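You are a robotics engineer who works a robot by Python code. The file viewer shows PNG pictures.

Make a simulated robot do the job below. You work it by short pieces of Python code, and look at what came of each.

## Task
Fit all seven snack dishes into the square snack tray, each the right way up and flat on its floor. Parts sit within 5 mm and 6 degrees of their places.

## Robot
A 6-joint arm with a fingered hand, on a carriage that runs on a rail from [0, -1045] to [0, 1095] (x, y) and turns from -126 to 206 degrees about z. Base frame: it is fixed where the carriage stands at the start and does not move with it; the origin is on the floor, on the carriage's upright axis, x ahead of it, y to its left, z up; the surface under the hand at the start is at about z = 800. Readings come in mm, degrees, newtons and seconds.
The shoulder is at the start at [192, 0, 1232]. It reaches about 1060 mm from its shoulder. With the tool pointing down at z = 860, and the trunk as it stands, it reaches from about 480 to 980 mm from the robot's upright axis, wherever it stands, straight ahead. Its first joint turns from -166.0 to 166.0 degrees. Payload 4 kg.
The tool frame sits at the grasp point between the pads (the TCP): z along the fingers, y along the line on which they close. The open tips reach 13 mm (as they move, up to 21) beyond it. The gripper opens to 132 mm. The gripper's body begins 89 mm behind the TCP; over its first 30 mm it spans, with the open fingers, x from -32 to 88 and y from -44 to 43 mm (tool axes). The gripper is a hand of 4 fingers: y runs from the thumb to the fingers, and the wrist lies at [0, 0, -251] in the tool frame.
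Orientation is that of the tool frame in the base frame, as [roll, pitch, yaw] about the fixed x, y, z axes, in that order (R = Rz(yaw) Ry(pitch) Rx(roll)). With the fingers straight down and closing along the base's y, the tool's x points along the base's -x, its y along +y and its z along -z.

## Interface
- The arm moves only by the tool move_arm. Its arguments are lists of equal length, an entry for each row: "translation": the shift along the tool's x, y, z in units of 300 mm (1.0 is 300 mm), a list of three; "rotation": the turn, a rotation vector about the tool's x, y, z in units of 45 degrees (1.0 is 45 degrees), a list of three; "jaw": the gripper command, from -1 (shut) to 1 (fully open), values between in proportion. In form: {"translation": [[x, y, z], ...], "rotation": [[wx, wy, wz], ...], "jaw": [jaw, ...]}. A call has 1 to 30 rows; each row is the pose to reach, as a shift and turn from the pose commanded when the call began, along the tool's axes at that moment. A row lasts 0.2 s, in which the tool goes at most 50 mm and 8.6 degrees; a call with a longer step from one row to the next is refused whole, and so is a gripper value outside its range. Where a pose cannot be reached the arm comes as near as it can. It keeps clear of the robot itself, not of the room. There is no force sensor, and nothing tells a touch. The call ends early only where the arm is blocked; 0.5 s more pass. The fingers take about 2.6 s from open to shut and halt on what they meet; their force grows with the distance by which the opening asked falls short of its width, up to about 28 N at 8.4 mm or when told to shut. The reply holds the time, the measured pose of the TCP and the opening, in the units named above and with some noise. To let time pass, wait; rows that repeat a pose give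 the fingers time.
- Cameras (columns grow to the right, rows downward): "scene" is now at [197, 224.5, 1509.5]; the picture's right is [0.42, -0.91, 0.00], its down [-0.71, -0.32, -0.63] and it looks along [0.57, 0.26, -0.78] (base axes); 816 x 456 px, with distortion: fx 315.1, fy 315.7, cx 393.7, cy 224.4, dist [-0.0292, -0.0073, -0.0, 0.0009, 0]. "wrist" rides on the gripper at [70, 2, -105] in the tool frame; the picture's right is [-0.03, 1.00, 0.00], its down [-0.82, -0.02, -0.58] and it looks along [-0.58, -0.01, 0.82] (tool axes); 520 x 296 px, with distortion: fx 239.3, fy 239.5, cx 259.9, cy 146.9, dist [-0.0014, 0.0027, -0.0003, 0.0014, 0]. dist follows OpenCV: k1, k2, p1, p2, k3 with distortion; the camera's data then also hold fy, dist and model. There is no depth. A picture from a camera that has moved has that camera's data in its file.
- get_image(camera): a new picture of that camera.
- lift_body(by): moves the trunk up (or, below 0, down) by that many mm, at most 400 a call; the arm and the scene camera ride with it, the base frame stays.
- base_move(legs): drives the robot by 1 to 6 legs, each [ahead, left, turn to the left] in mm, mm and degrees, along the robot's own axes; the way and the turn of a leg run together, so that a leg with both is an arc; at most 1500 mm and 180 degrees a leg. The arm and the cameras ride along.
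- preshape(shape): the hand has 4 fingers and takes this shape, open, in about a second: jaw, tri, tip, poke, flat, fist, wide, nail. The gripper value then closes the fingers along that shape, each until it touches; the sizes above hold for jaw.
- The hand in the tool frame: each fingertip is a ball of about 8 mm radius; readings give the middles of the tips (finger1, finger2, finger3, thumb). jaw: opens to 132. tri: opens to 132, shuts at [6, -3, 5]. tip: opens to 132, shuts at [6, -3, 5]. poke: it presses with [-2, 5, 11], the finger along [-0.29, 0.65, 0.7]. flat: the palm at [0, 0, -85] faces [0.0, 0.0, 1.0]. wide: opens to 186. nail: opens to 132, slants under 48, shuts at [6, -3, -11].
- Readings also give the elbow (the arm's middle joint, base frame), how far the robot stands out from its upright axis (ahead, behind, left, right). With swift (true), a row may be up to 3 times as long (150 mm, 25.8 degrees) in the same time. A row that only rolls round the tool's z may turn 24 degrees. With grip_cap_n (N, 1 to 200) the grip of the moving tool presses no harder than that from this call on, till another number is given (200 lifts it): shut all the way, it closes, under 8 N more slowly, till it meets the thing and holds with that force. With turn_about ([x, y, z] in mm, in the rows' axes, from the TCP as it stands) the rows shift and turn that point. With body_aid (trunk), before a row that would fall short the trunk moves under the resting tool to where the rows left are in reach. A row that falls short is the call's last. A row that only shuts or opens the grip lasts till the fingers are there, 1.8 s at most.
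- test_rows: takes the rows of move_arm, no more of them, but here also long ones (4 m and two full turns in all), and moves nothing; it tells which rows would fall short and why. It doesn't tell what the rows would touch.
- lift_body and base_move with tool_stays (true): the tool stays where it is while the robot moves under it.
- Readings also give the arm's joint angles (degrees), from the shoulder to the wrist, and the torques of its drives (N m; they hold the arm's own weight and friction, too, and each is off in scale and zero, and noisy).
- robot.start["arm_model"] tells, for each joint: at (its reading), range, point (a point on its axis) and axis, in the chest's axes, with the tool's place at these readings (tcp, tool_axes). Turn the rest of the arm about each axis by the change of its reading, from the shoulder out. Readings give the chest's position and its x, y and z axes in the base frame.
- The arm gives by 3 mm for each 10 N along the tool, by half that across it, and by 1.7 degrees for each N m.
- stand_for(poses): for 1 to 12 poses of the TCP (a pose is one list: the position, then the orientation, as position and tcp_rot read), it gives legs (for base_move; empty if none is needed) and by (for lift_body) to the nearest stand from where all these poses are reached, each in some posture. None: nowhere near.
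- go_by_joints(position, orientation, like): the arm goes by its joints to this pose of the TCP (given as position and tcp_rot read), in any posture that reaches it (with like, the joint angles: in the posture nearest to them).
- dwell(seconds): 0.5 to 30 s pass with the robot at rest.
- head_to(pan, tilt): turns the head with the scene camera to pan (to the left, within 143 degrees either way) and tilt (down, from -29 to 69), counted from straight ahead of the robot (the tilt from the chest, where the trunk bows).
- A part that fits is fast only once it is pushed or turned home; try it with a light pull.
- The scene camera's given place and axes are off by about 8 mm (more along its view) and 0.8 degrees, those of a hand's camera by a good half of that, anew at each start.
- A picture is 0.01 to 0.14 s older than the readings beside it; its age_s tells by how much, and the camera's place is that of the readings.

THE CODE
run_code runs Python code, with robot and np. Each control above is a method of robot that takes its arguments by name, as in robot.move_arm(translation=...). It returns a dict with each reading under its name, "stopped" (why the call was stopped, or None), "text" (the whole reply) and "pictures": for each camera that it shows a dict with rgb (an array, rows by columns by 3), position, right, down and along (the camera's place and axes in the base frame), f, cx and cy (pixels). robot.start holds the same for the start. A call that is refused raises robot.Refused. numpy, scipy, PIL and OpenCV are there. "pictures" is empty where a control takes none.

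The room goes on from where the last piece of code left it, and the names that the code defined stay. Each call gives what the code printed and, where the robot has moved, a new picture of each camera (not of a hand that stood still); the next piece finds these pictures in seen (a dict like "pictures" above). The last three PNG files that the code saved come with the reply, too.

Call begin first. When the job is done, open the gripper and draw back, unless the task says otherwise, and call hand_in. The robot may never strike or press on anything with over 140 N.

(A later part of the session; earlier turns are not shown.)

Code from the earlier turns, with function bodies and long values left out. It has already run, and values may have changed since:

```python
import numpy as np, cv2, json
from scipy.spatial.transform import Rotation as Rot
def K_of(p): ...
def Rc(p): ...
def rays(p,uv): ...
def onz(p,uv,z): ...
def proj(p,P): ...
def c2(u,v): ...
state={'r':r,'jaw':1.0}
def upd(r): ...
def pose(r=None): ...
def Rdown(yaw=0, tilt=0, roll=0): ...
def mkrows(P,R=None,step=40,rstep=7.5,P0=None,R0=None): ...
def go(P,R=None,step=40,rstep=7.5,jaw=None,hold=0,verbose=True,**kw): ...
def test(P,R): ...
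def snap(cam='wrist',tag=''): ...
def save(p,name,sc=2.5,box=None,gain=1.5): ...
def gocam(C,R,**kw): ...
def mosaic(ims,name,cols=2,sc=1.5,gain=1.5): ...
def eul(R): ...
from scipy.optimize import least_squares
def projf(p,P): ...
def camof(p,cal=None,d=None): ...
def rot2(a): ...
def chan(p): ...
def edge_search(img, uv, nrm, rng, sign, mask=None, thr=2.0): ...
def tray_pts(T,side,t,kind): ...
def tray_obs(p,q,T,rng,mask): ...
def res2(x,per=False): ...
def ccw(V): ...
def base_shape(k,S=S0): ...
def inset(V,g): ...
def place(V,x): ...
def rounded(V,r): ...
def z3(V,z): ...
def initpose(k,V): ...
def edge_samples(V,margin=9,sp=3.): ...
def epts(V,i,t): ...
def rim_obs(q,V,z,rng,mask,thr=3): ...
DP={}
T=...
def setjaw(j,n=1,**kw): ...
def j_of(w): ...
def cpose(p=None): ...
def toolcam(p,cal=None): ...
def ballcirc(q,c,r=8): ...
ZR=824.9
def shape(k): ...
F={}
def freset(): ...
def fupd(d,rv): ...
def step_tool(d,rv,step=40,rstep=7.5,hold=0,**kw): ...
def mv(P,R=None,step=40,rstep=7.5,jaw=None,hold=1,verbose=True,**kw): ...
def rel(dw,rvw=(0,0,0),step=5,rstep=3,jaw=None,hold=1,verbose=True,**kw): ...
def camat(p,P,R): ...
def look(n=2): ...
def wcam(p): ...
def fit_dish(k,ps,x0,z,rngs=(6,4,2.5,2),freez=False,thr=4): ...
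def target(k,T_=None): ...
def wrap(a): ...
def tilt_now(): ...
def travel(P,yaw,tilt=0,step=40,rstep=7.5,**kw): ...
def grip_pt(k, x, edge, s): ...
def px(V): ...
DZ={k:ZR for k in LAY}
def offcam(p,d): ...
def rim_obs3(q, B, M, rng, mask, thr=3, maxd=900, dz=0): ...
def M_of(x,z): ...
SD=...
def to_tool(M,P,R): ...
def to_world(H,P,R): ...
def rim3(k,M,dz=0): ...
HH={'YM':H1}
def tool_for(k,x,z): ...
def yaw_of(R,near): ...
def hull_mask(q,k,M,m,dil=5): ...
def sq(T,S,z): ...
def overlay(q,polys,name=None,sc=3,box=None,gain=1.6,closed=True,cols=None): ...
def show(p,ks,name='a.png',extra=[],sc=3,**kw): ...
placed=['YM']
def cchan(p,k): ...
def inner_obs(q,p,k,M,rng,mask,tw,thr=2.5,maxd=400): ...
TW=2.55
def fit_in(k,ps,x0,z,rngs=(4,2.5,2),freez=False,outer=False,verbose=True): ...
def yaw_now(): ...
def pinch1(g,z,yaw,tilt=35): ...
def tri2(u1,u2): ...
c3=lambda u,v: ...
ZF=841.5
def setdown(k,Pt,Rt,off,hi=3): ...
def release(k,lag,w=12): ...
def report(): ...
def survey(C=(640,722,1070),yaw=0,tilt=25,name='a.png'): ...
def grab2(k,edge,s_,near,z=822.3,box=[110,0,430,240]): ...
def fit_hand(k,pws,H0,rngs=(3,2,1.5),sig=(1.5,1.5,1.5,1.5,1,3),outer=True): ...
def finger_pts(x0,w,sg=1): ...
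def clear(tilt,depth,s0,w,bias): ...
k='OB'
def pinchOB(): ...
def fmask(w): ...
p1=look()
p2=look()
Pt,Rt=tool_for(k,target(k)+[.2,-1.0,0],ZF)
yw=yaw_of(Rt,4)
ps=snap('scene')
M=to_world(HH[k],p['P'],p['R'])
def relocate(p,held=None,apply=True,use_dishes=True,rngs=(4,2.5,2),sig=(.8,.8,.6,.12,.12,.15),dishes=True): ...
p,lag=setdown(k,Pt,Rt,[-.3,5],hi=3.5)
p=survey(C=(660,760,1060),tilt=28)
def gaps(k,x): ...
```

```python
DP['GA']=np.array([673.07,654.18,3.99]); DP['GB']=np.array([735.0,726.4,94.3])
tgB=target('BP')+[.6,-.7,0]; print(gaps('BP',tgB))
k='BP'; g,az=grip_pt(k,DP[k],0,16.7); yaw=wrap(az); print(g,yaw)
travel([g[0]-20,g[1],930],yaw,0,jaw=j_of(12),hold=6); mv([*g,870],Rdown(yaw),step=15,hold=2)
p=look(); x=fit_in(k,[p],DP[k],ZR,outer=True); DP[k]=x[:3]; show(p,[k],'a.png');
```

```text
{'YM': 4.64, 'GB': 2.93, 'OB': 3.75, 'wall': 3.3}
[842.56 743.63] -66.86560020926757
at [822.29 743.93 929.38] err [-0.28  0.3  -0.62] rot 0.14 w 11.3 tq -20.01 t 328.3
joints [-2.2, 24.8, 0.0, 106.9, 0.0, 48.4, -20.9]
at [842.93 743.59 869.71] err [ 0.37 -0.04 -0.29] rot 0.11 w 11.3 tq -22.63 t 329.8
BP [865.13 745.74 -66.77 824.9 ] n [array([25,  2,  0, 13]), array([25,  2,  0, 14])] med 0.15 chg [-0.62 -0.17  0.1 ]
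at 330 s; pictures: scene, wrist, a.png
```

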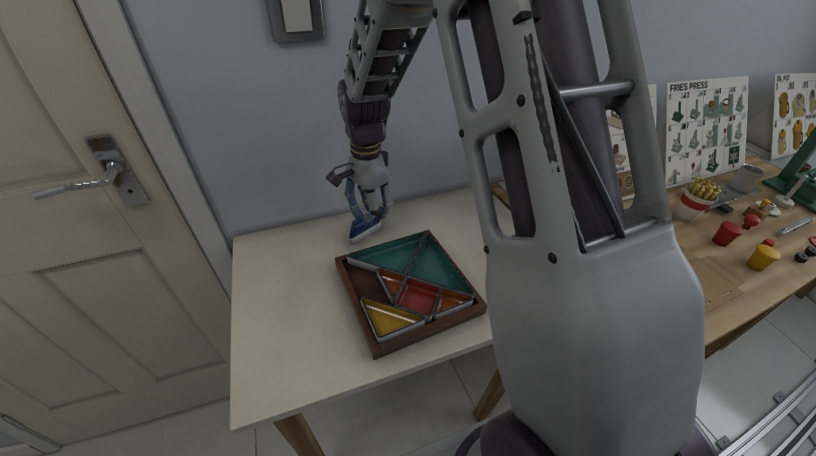

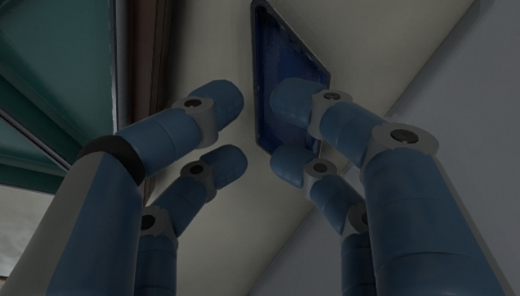

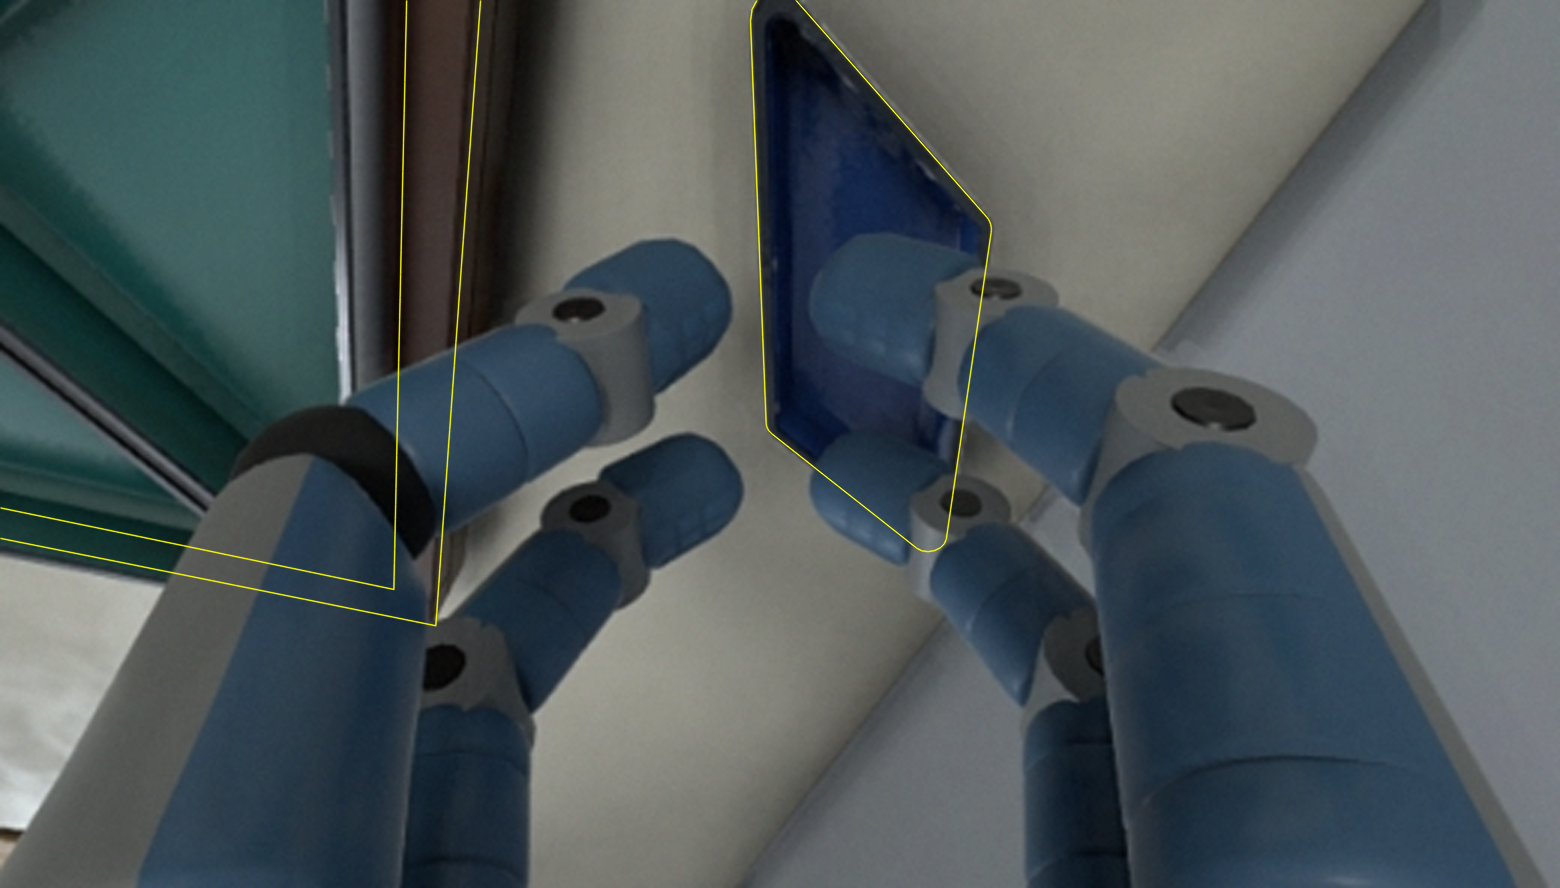

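```python
tgB=target('BP')+[-.6,-.7,0]; print(gaps('BP',tgB))
p1,p2=grab2('BP',0,16.7,-67,z=824.8,box=[140,0,460,240])
H=fit_hand(k,[p2],HH[k],sig=(1.5,1.5,1.5,3,1,3))
print(HH[k][0])
```

```text
{'YM': 3.73, 'GB': 3.84, 'OB': 3.82, 'wall': 3.21}
at [841.88 743.4  837.76] err [-0.07 -0.03 -0.24] rot 0.09 w 11.3 tq -22.88 t 331.0
BP [866.24 745.7  -66.86 824.9 ] n [array([21, 11,  0,  9]), array([26, 16,  0, 15])] med 0.23 chg [ 1.1  -0.04 -0.09]
at [842.9  743.39 825.1 ] err [-0.15 -0.04  0.3 ] rot 0.07 w 11.3 tq -23.78 t 332.3
BP [865.64 745.47 -67.16 824.9 ] n [array([20, 15,  1,  8]), array([26, 16,  0, 14])] med 0.22 chg [-0.6  -0.23 -0.3 ]
jaw -1 w 0.1 [[18.6, 7.4, 4.2], [-17.7, 5.3, 5.5], [-17.9, -6.0, 4.0], [18.5, -5.7, 5.0]] 
BP [866.54 745.22 -68.7  824.9 ] n [array([16, 15,  0,  8]), array([14, 16,  0, 15])] med 0.37 chg [ 0.9  -0.25 -1.53]
at [842.96 743.17 839.86] inn [ 0.26 -0.95 -1.05] w 0.1 tq -23.12 -7.45
in hand change [ 0.43  0.36 -1.11  1.92 -0.36 -0.48] sd [0.15 0.14 0.91 1.56 1.02 0.18] n [array([15, 16,  0, 15]), array([14, 13,  0, 14])] med 0.17
[-7.6  22.46  0.18]
at 335 s; pictures: scene, wrist, a.png
```

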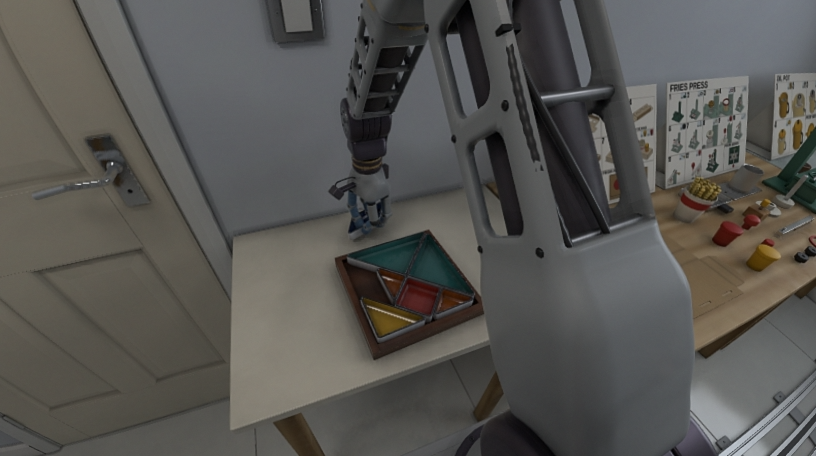

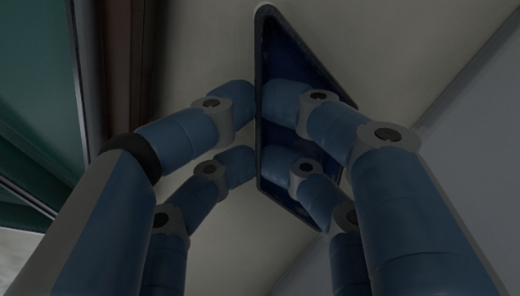

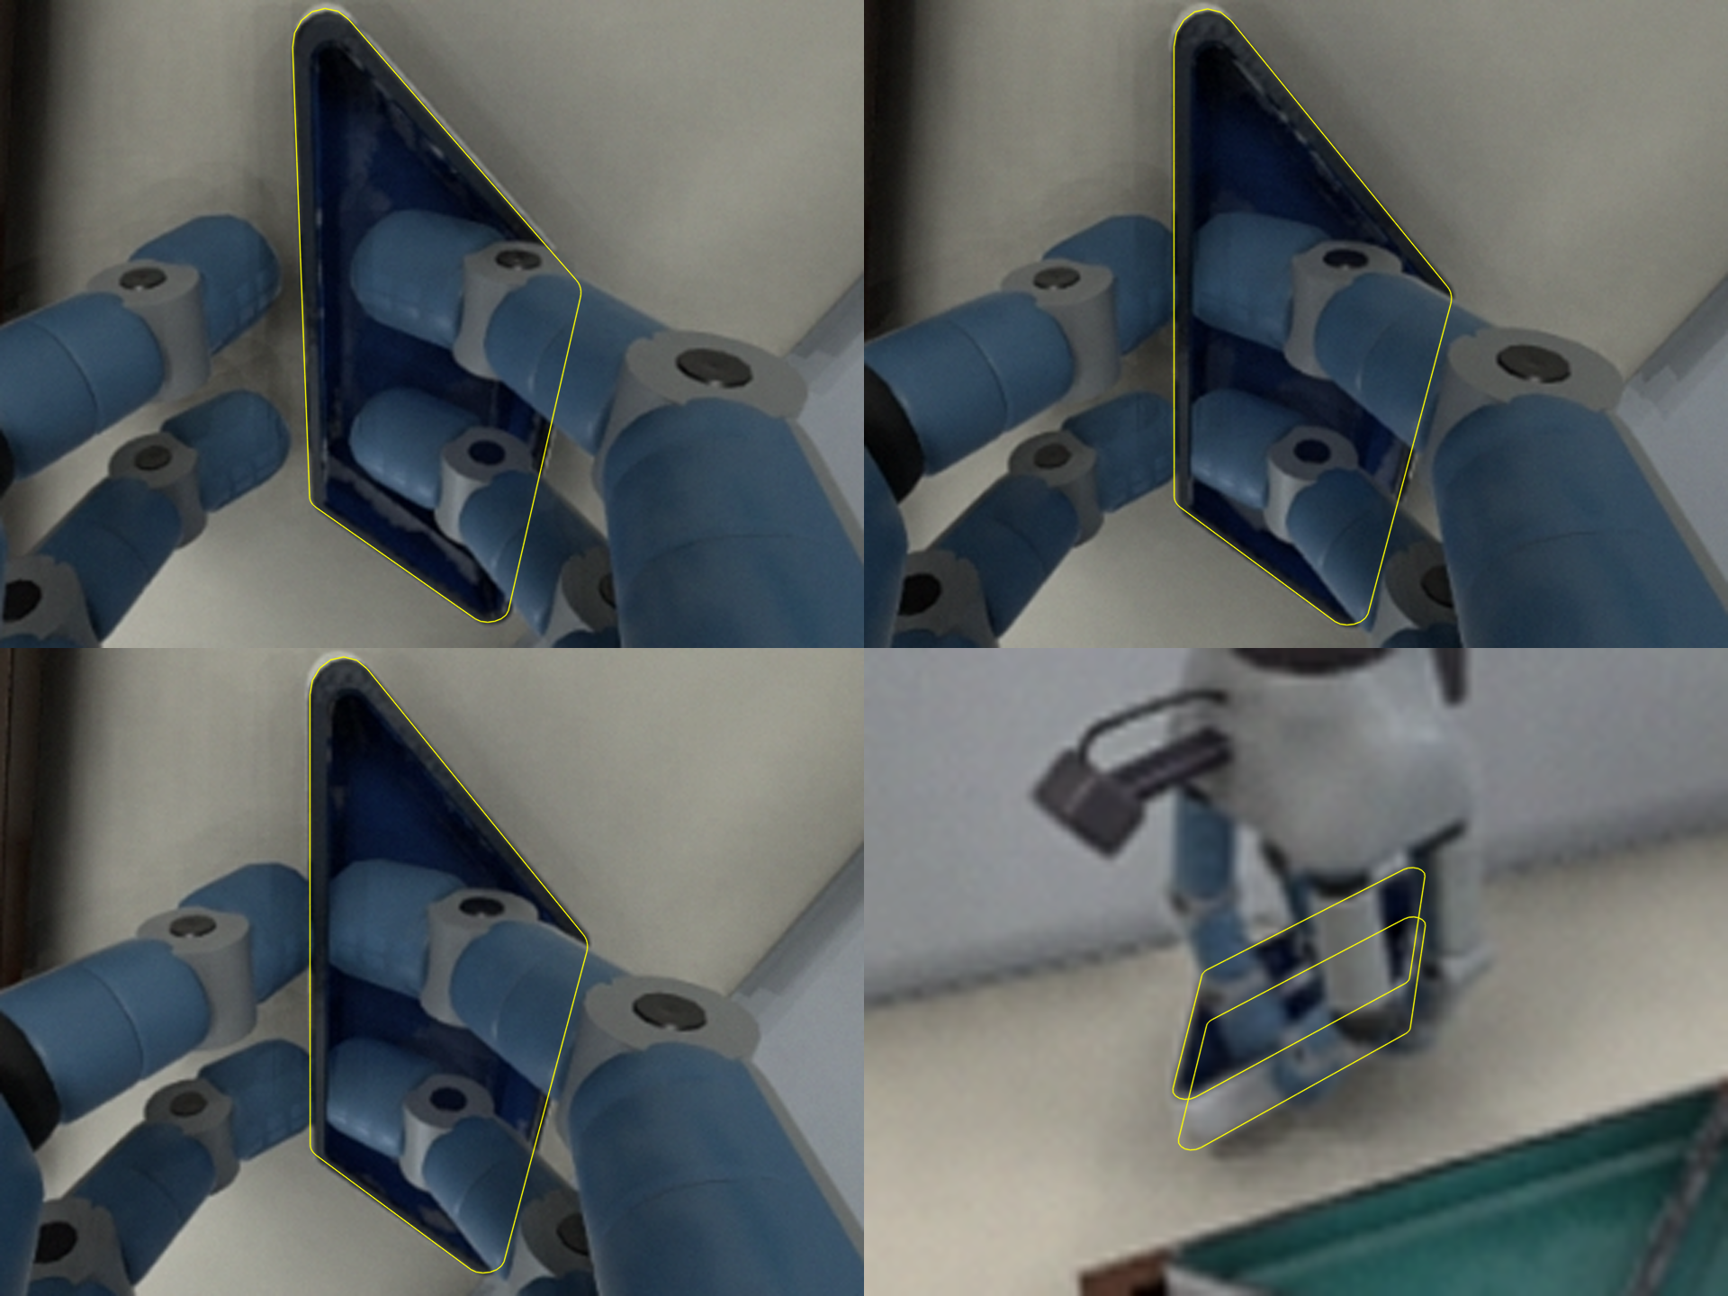

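```python
def fit_hand_o(k,pws,H0,sig=(1,1,1,1.5,.7,3)):
    B=shape(k); d=np.zeros(6)
    def H(d): return H0[0]+d[:3],Rot.from_rotvec(np.radians(d[3:])).as_matrix()@H0[1]
    for rng in (3,2,1.5):
        ob=[(toolcam(p),rim_obs3(toolcam(p),B,H(d),rng,p['mask'],thr=4)) for p in pws]
        def rs(d):
            t_,R_=H(d); return np.concatenate([d/np.array(sig)]+[((projf(q,o[0]@R_.T+t_)-o[1])*o[2]).sum(1)/.9 for q,o in ob])
        f=least_squares(rs,d,loss='soft_l1',f_scale=.7); d=f.x
    print('outer',d,np.median(np.abs(f.fun))); return H(d)
HH[k]=fit_hand_o(k,[p2],HH[k])
Pt,Rt=tool_for(k,tgB,ZF); yw=yaw_of(Rt,-176); print(Pt,yw,Rt[:,2])
rel([0,0,50],step=10)
travel([760,790,892],-120,0,step=20,rstep=6)
travel([Pt[0],Pt[1],892],yw,0,step=20,rstep=6)
mv(Pt+[0,0,27],Rt,step=6,rstep=2,hold=2)
p=look(); relocate(p,k); Ha=fit_hand(k,[p2],HH[k],outer=False,sig=(1,1,1,2,1,3)); Hb=fit_hand(k,[p],HH[k],outer=False,sig=(1,1,1,2,1,3))
M=to_world(HH[k],p['P'],p['R']); xx=np.r_[M[0][:2],np.degrees(np.arctan2(M[1][1,0],M[1][0,0]))]; print(xx-tgB,gaps(k,xx))
show(p,placed,extra=[rim3(k,M)]);
ps=snap('scene')
overlay(offcam(ps,SD),[rim3(k,M),rim3(k,M,-22),sq(T,T[3],T[5])],'b.png',sc=10,box=[315,230,435,330],gain=2);
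```

```text
outer [ 0.35  0.24 -1.03  1.58 -0.04 -0.37] 0.12043437681623165
[690.84 821.3  840.06] -174.40979537201812 [ 0.   -0.03 -1.  ]
at [842.67 743.19 890.18] inn [-1.05  0.1   1.17] w 0.1 tq -22.85 -8.22
at [759.32 789.68 891.53] err [-0.68 -0.32 -0.47] rot 0.20 w 0.1 tq -17.63 t 338.8
joints [-8.3, 21.8, 0.0, 119.4, -0.2, 38.5, 38.3]
at [690.93 820.79 891.68] err [ 0.09 -0.51 -0.32] rot 0.16 w 0.1 tq -15.15 t 341.2
joints [-13.9, 15.8, 0.0, 129.5, 0.2, 34.6, 98.0]
at [690.85 821.68 867.45] err [0.01 0.38 0.4 ] rot 0.10 w 0.1 tq -16.03 t 342.7
reloc [ 1.2   1.94 -0.19  0.03 -0.01  0.05] sd [0.34 0.15 0.43] [('1o', 29), ('YM', 15), ('GB', 44)] med 0.12
in hand change [ 0.25  0.27 -0.51 -0.18 -0.45 -0.22] sd [0.26 0.19 0.89 1.57 1.   0.29] n [array([14, 13,  0, 15])] med 0.17
in hand change [-0.09  0.29 -2.53  0.63 -0.52  0.06] sd [0.34 0.24 1.2  1.89 1.26 0.32] n [array([13, 12,  0,  8])] med 0.25
[1.26 2.31 0.11] {'YM': 3.24, 'GB': 4.5, 'OB': 6.06, 'wall': 0.88}
at 343 s; pictures: scene, wrist, a.png, b.png
```

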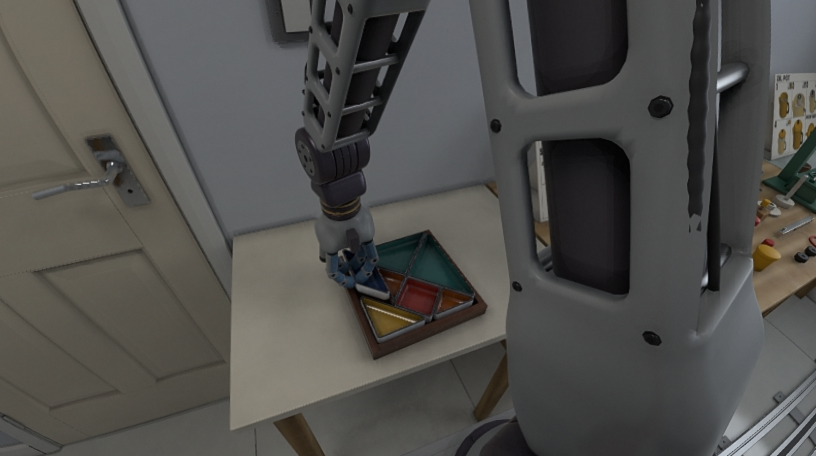

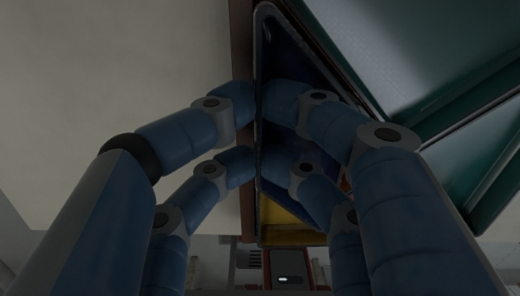

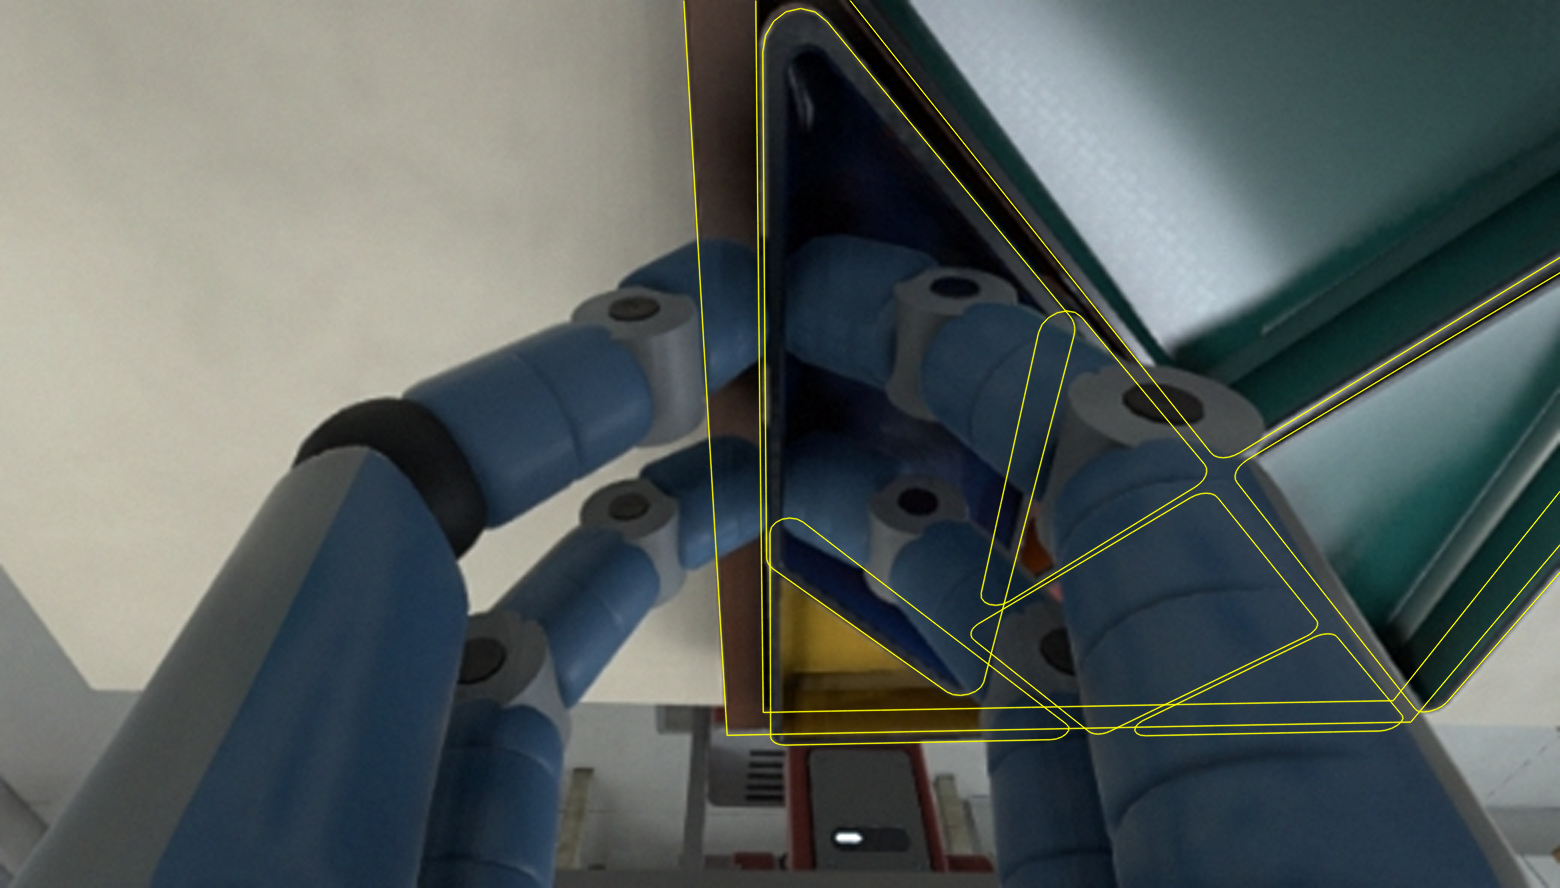

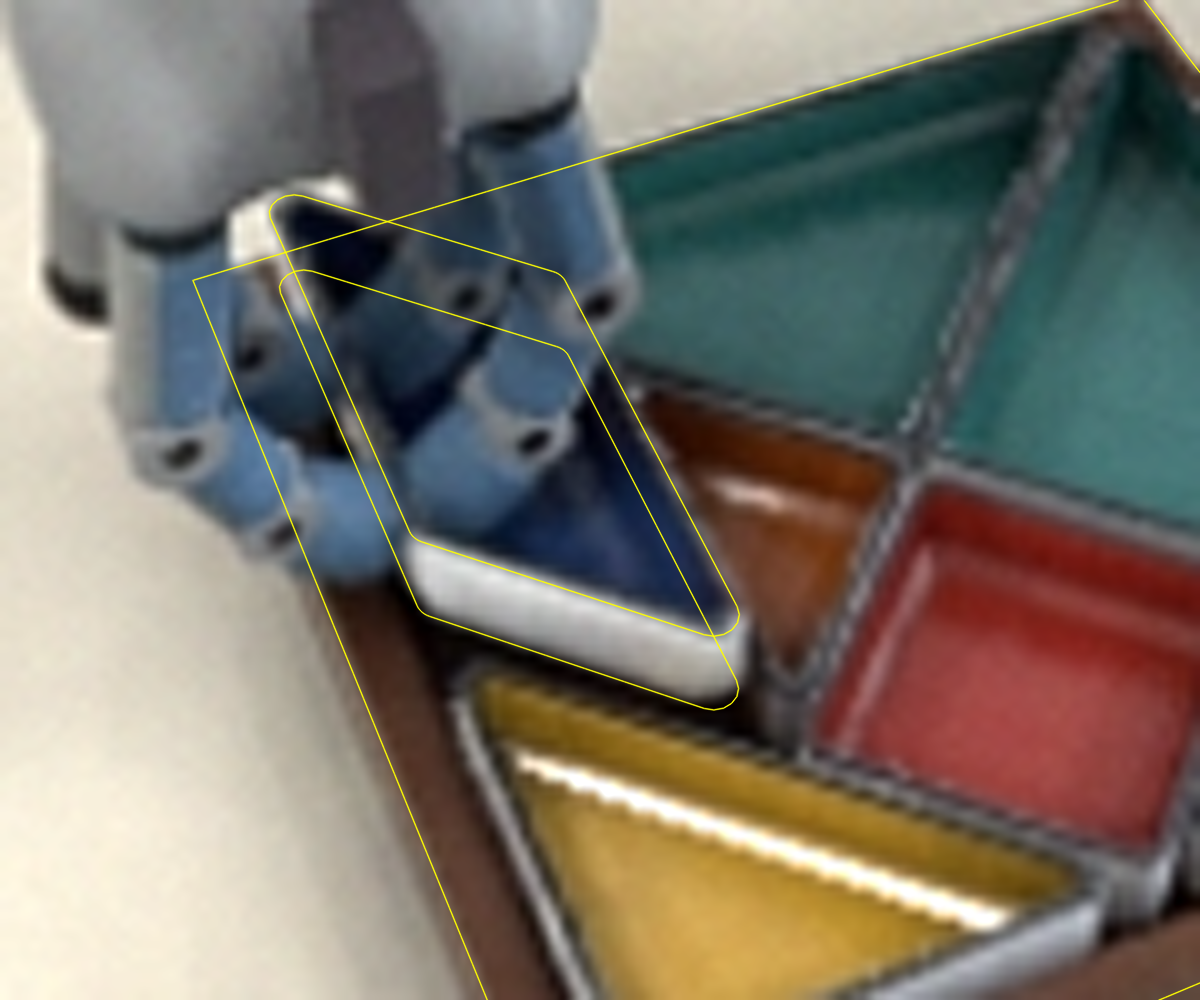

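```python
def st(h,step=3):
    mv(Pt+[0,0,h],Rt,step=step,rstep=2,hold=1)
    p=look(); relocate(p,k)
    M=to_world(HH[k],p['P'],p['R']); xx=np.r_[M[0][:2],np.degrees(np.arctan2(M[1][1,0],M[1][0,0]))]; gp=gaps(k,xx); print('   h',h,'dz %.2f'%(F['P'][2]-Pt[2]),xx-tgB,gp)
    return p,min(gp.values())
for h in (24.5,18,13,8):
    p,gm=st(h)
    if gm<1.8 or F['P'][2]-Pt[2]-h>1.5: break
M=to_world(HH[k],p['P'],p['R'])
show(p,placed,extra=[rim3(k,M)]);
ps=snap('scene')
overlay(offcam(ps,SD),[rim3(k,M),sq(T,T[3],T[5])],'b.png',sc=10,box=[315,230,435,330],gain=2);
```

```text
at [690.85 821.11 864.67] err [ 0.01 -0.19  0.11] rot 0.07 w 0.1 tq -16.22 t 343.4
reloc [ 0.26 -0.36 -0.3   0.01  0.01 -0.33] sd [0.32 0.14 0.44] [('1o', 28), ('YM', 17), ('GB', 42)] med 0.11
   h 24.5 dz 24.31 [ 0.11 -0.52 -0.4 ] {'YM': 3.76, 'GB': 3.03, 'OB': 3.22, 'wall': 3.58}
at [690.74 821.2  858.2 ] err [-0.1  -0.11  0.15] rot 0.02 w 0.1 tq -16.3 t 344.3
reloc [-0.45 -0.01 -0.53  0.02  0.    0.06] sd [0.32 0.14 0.47] [('1o', 29), ('YM', 20), ('GB', 39)] med 0.12
   h 18 dz 17.62 [-0.52 -0.12  0.06] {'YM': 3.46, 'GB': 4.22, 'OB': 3.76, 'wall': 3.23}
at [690.82 821.18 853.08] err [-0.02 -0.12  0.02] rot 0.03 w 0.1 tq -16.93 t 345.0
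reloc [ 0.72  0.86 -0.64  0.05 -0.    0.09] sd [0.32 0.13 0.47] [('1o', 31), ('YM', 23), ('GB', 39)] med 0.13
   h 13 dz 12.38 [0.74 0.73 0.08] {'YM': 3.86, 'GB': 3.84, 'OB': 4.53, 'wall': 2.45}
at [690.77 821.27 848.2 ] err [-0.07 -0.03  0.14] rot 0.03 w 0.1 tq -16.54 t 346.0
reloc [ 0.43  0.99 -0.38  0.05  0.    0.08] sd [0.31 0.12 0.43] [('1o', 30), ('YM', 27), ('GB', 37)] med 0.14
   h 8 dz 7.77 [0.39 0.95 0.08] {'YM': 3.45, 'GB': 4.24, 'OB': 4.75, 'wall': 2.21}
at 346 s; pictures: scene, wrist, a.png, b.png
```

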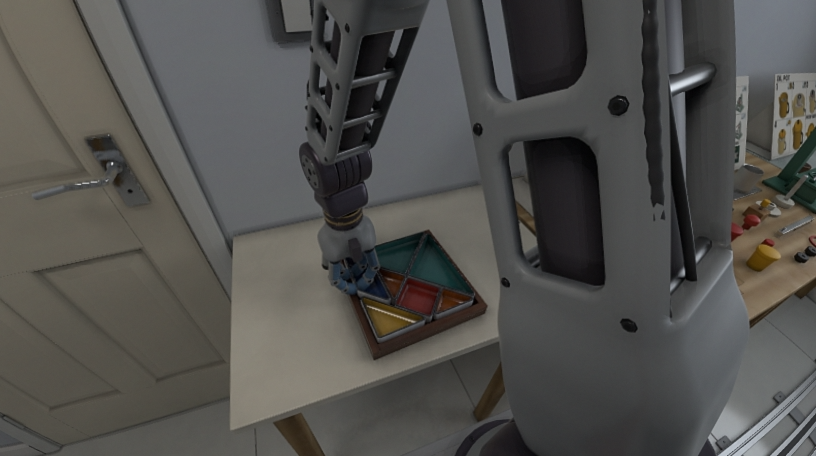

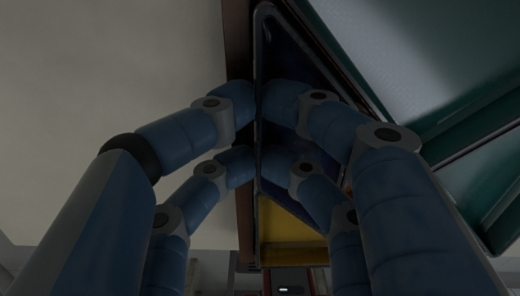

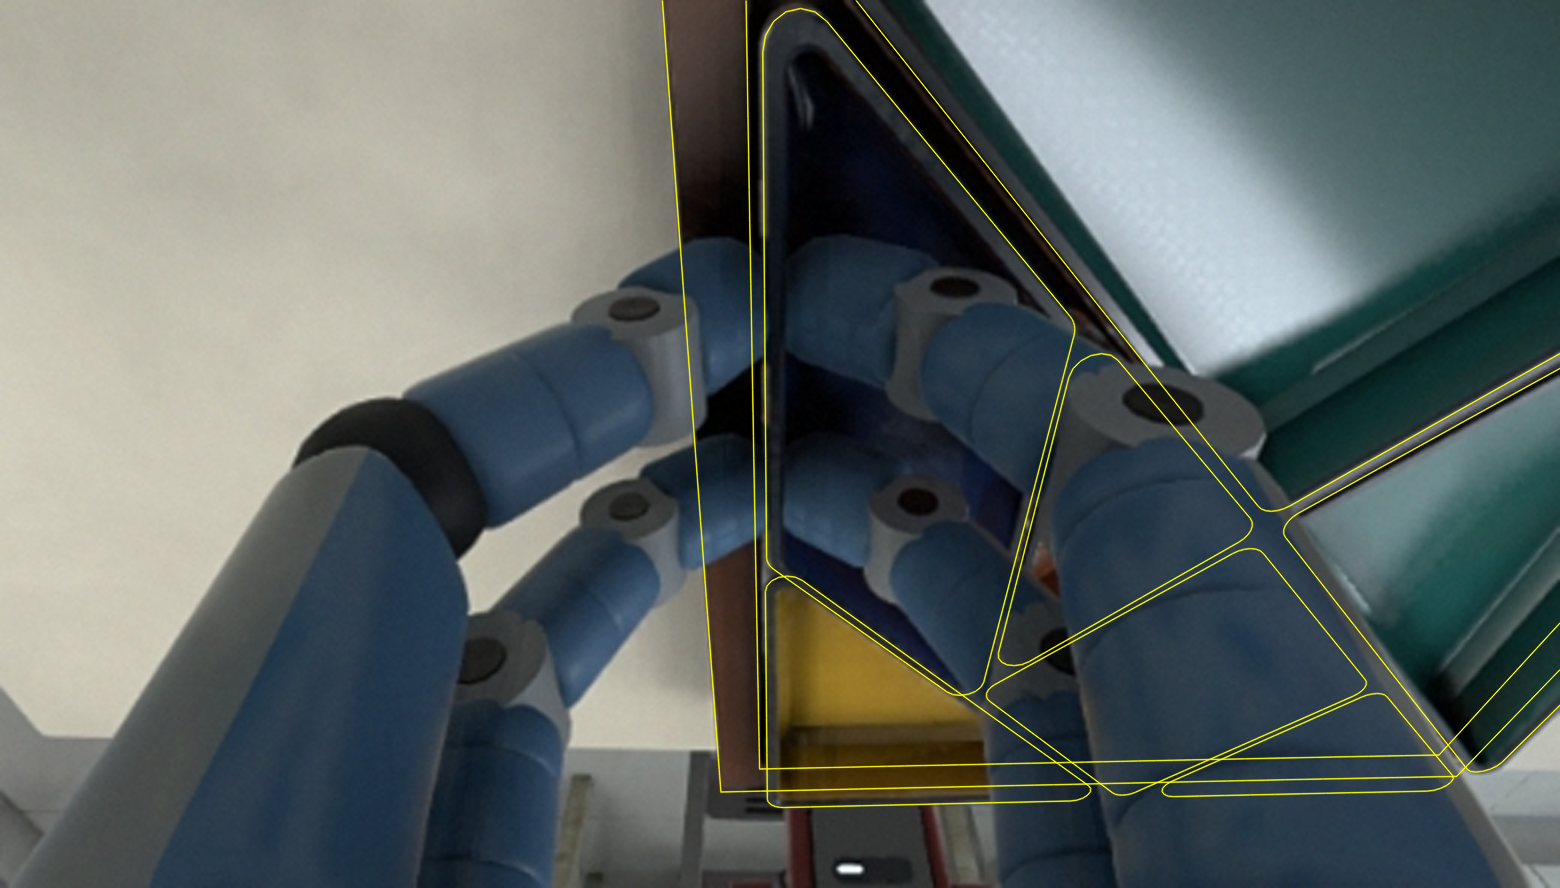

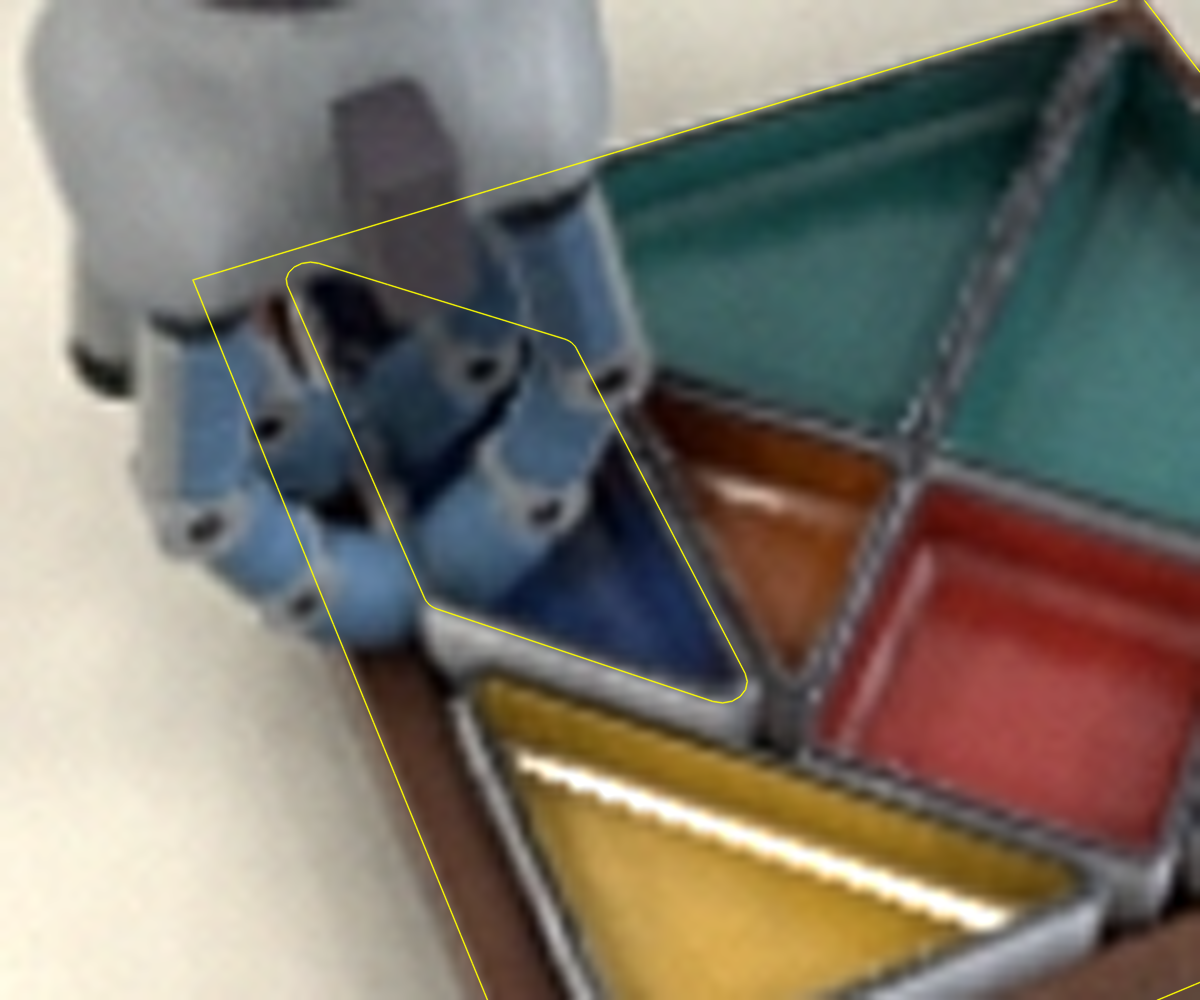

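```python
rel([0,0,-3],step=1.5); p=look(); relocate(p,k)
z0=F['P'][2]; tq0=state['r']['joint torques'][1]
for i in range(1,7):
    rel([0,0,-1]); p=look(); relocate(p,k); lag=F['P'][2]-(z0-i); print('   P-Pt',F['P']-Pt,'lag %.2f'%lag,state['r']['position'][2],state['r']['fingertips'])
    if lag>.8 or state['r']['joint torques'][1]>-15.2: break
M=to_world(HH[k],p['P'],p['R'])
show(p,placed,extra=[rim3(k,M)]);
ps=snap('scene')
overlay(offcam(ps,SD),[rim3(k,M_of(tgB,ZF)),sq(T,T[3],T[5])],'b.png',sc=10,box=[315,230,435,330],gain=2);
```

```text
at [690.36 820.65 845.61] inn [-1.11 -2.15  1.05] w 0.1 tq -16.54 -5.54
reloc [ 0.69  1.45 -0.22  0.05  0.02  0.03] sd [0.31 0.12 0.39] [('1o', 29), ('YM', 28), ('GB', 35)] med 0.16
at [690.29 820.55 845.35] inn [-1.01 -2.08  1.28] w 0.1 tq -16.26 -5.93
reloc [ 0.68  1.41 -0.11  0.03  0.01  0.  ] sd [0.31 0.11 0.35] [('1o', 29), ('YM', 30), ('GB', 35)] med 0.15
   P-Pt [0.13 0.66 5.18] lag 0.85 845.9 [[17.9, 6.5, 4.4], [-17.7, 5.3, 5.5], [-18.6, -7.0, 4.3], [18.0, -5.2, 4.7]]
at 347 s; pictures: scene, wrist, a.png, b.png
```

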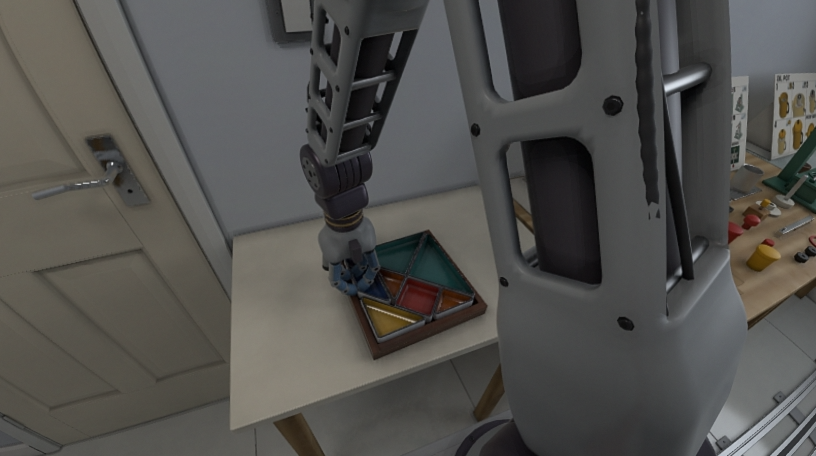

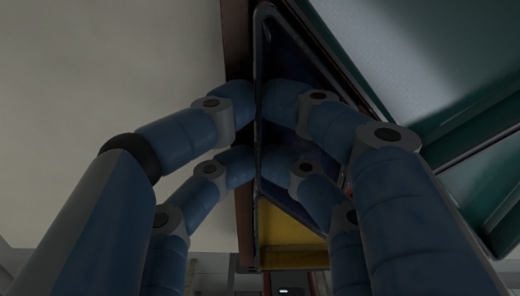

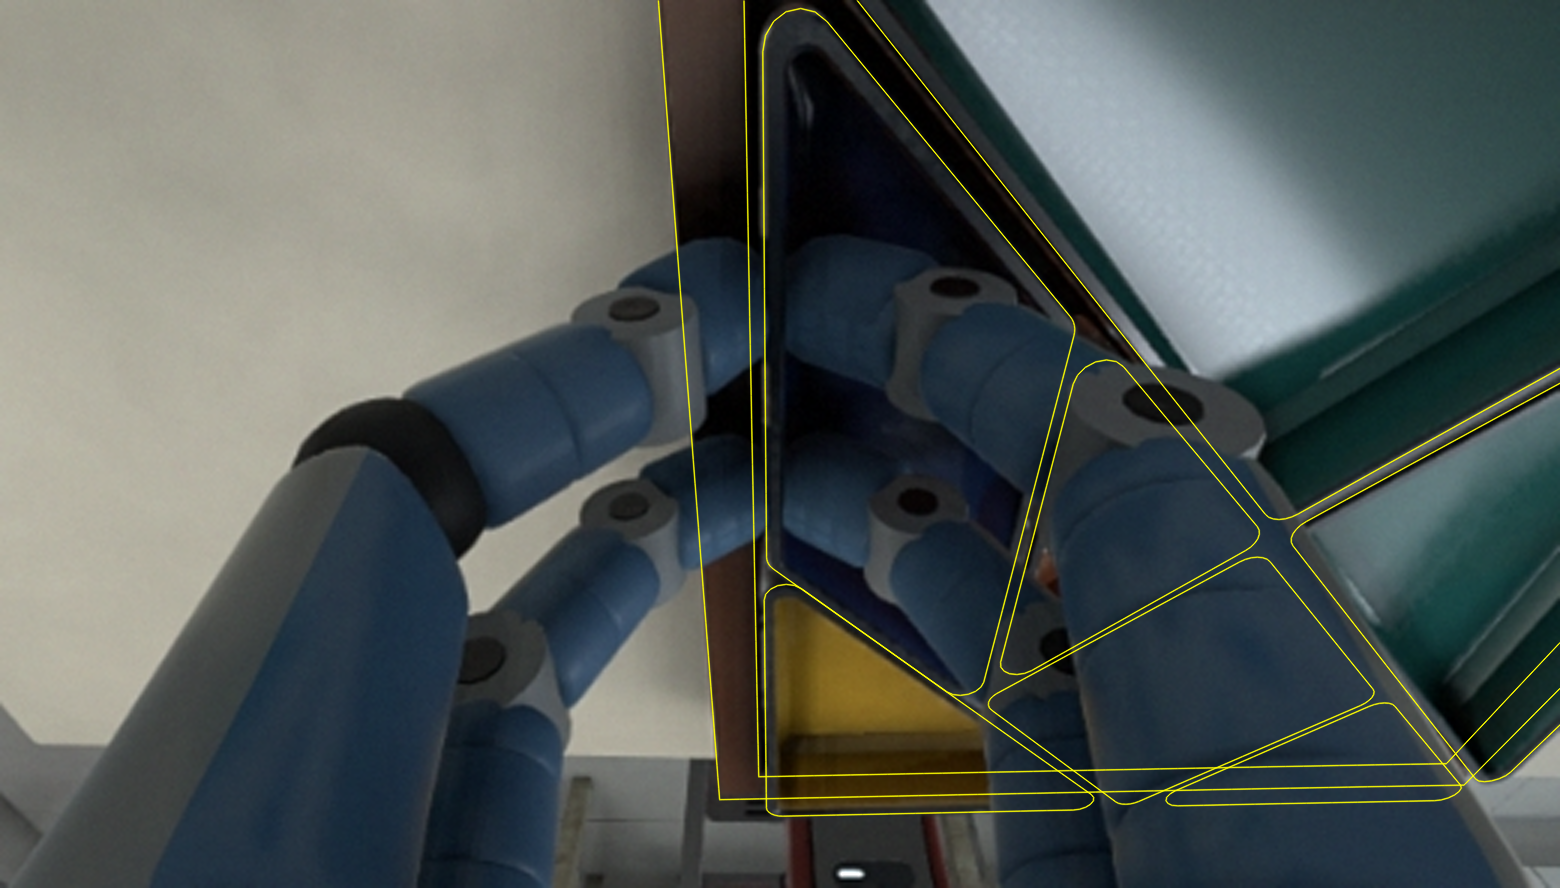

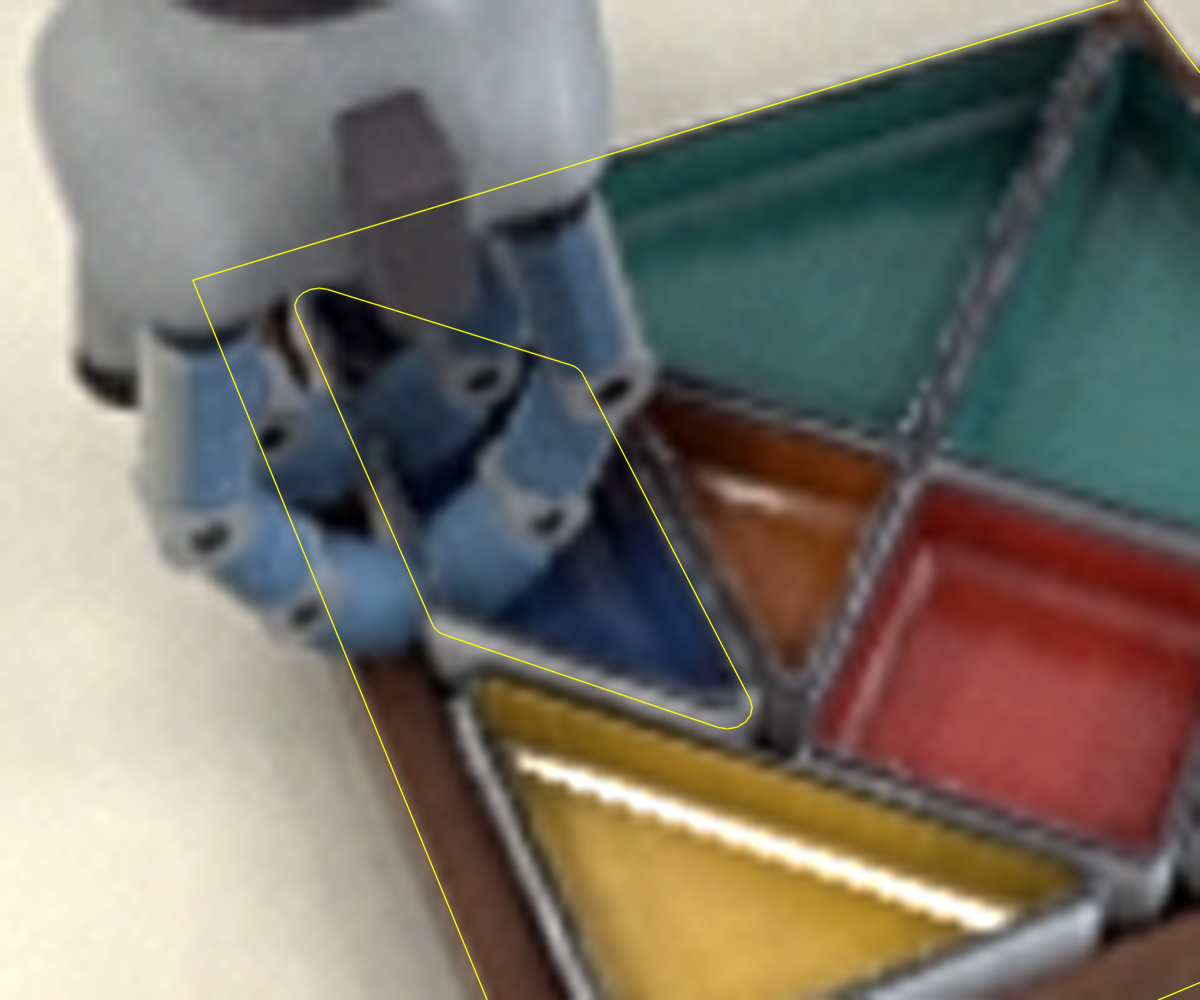

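```python
z0=F['P'][2]
for i in range(1,7):
    rel([0,0,-1]); p=look(); relocate(p,k); lag=F['P'][2]-(z0-i); print('   P-Pt',F['P']-Pt,'lag %.2f'%lag,state['r']['position'][2],state['r']['joint angles'])
    if lag>1.6 or state['r']['joint torques'][1]>-15.2: break
M=to_world(HH[k],p['P'],p['R'])
show(p,placed,extra=[rim3(k,M)]);
ps=snap('scene')
overlay(offcam(ps,SD),[rim3(k,M_of(tgB,ZF)),sq(T,T[3],T[5])],'b.png',sc=10,box=[315,230,435,330],gain=2);
```

```text
at [690.2  819.88 844.78] inn [-1.03 -2.77  0.73] w 0.1 tq -16.42 -5.51
reloc [ 0.5   1.22 -0.74  0.04 -0.    0.01] sd [0.28 0.11 0.37] [('1o', 29), ('YM', 36), ('GA', 4), ('GB', 35)] med 0.13
   P-Pt [-0.13 -0.2   3.99] lag -0.19 844.9 [-14.7, 21.5, 0.0, 131.2, -3.1, 27.4, 101.7]
at [690.63 820.99 843.07] inn [-0.75 -1.1   0.28] w 0.1 tq -15.3 -5.77
reloc [0.08 0.07 0.   0.02 0.   0.02] sd [0.27 0.1  0.3 ] [('1o', 30), ('YM', 45), ('GA', 5), ('GB', 35)] med 0.15
   P-Pt [-0.13 -0.24  3.02] lag -0.16 843.2 [-14.7, 21.6, 0.0, 131.3, -3.1, 27.2, 101.7]
at [690.64 820.97 842.18] inn [-0.71 -0.94  0.97] w 0.1 tq -15.58 -4.94
reloc [ 0.04  0.16  0.55  0.02  0.02 -0.  ] sd [0.27 0.1  0.33] [('1o', 30), ('YM', 52), ('GA', 4), ('GB', 35)] med 0.16
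   P-Pt [-0.17 -0.18  2.68] lag 0.50 842.9 [-14.7, 21.7, 0.0, 131.3, -3.1, 27.1, 101.7]
at [690.6  821.05 841.84] inn [-0.7  -0.77  1.08] w 0.1 tq -14.09 -4.66
reloc [ 0.03  0.09  0.9  -0.    0.    0.02] sd [0.27 0.1  0.34] [('1o', 30), ('YM', 50), ('GA', 5), ('GB', 35)] med 0.17
   P-Pt [-0.21 -0.16  2.68] lag 1.51 842.7 [-14.9, 21.7, 0.0, 131.3, -3.8, 27.2, 102.5]
at 349 s; pictures: scene, wrist, a.png, b.png
```

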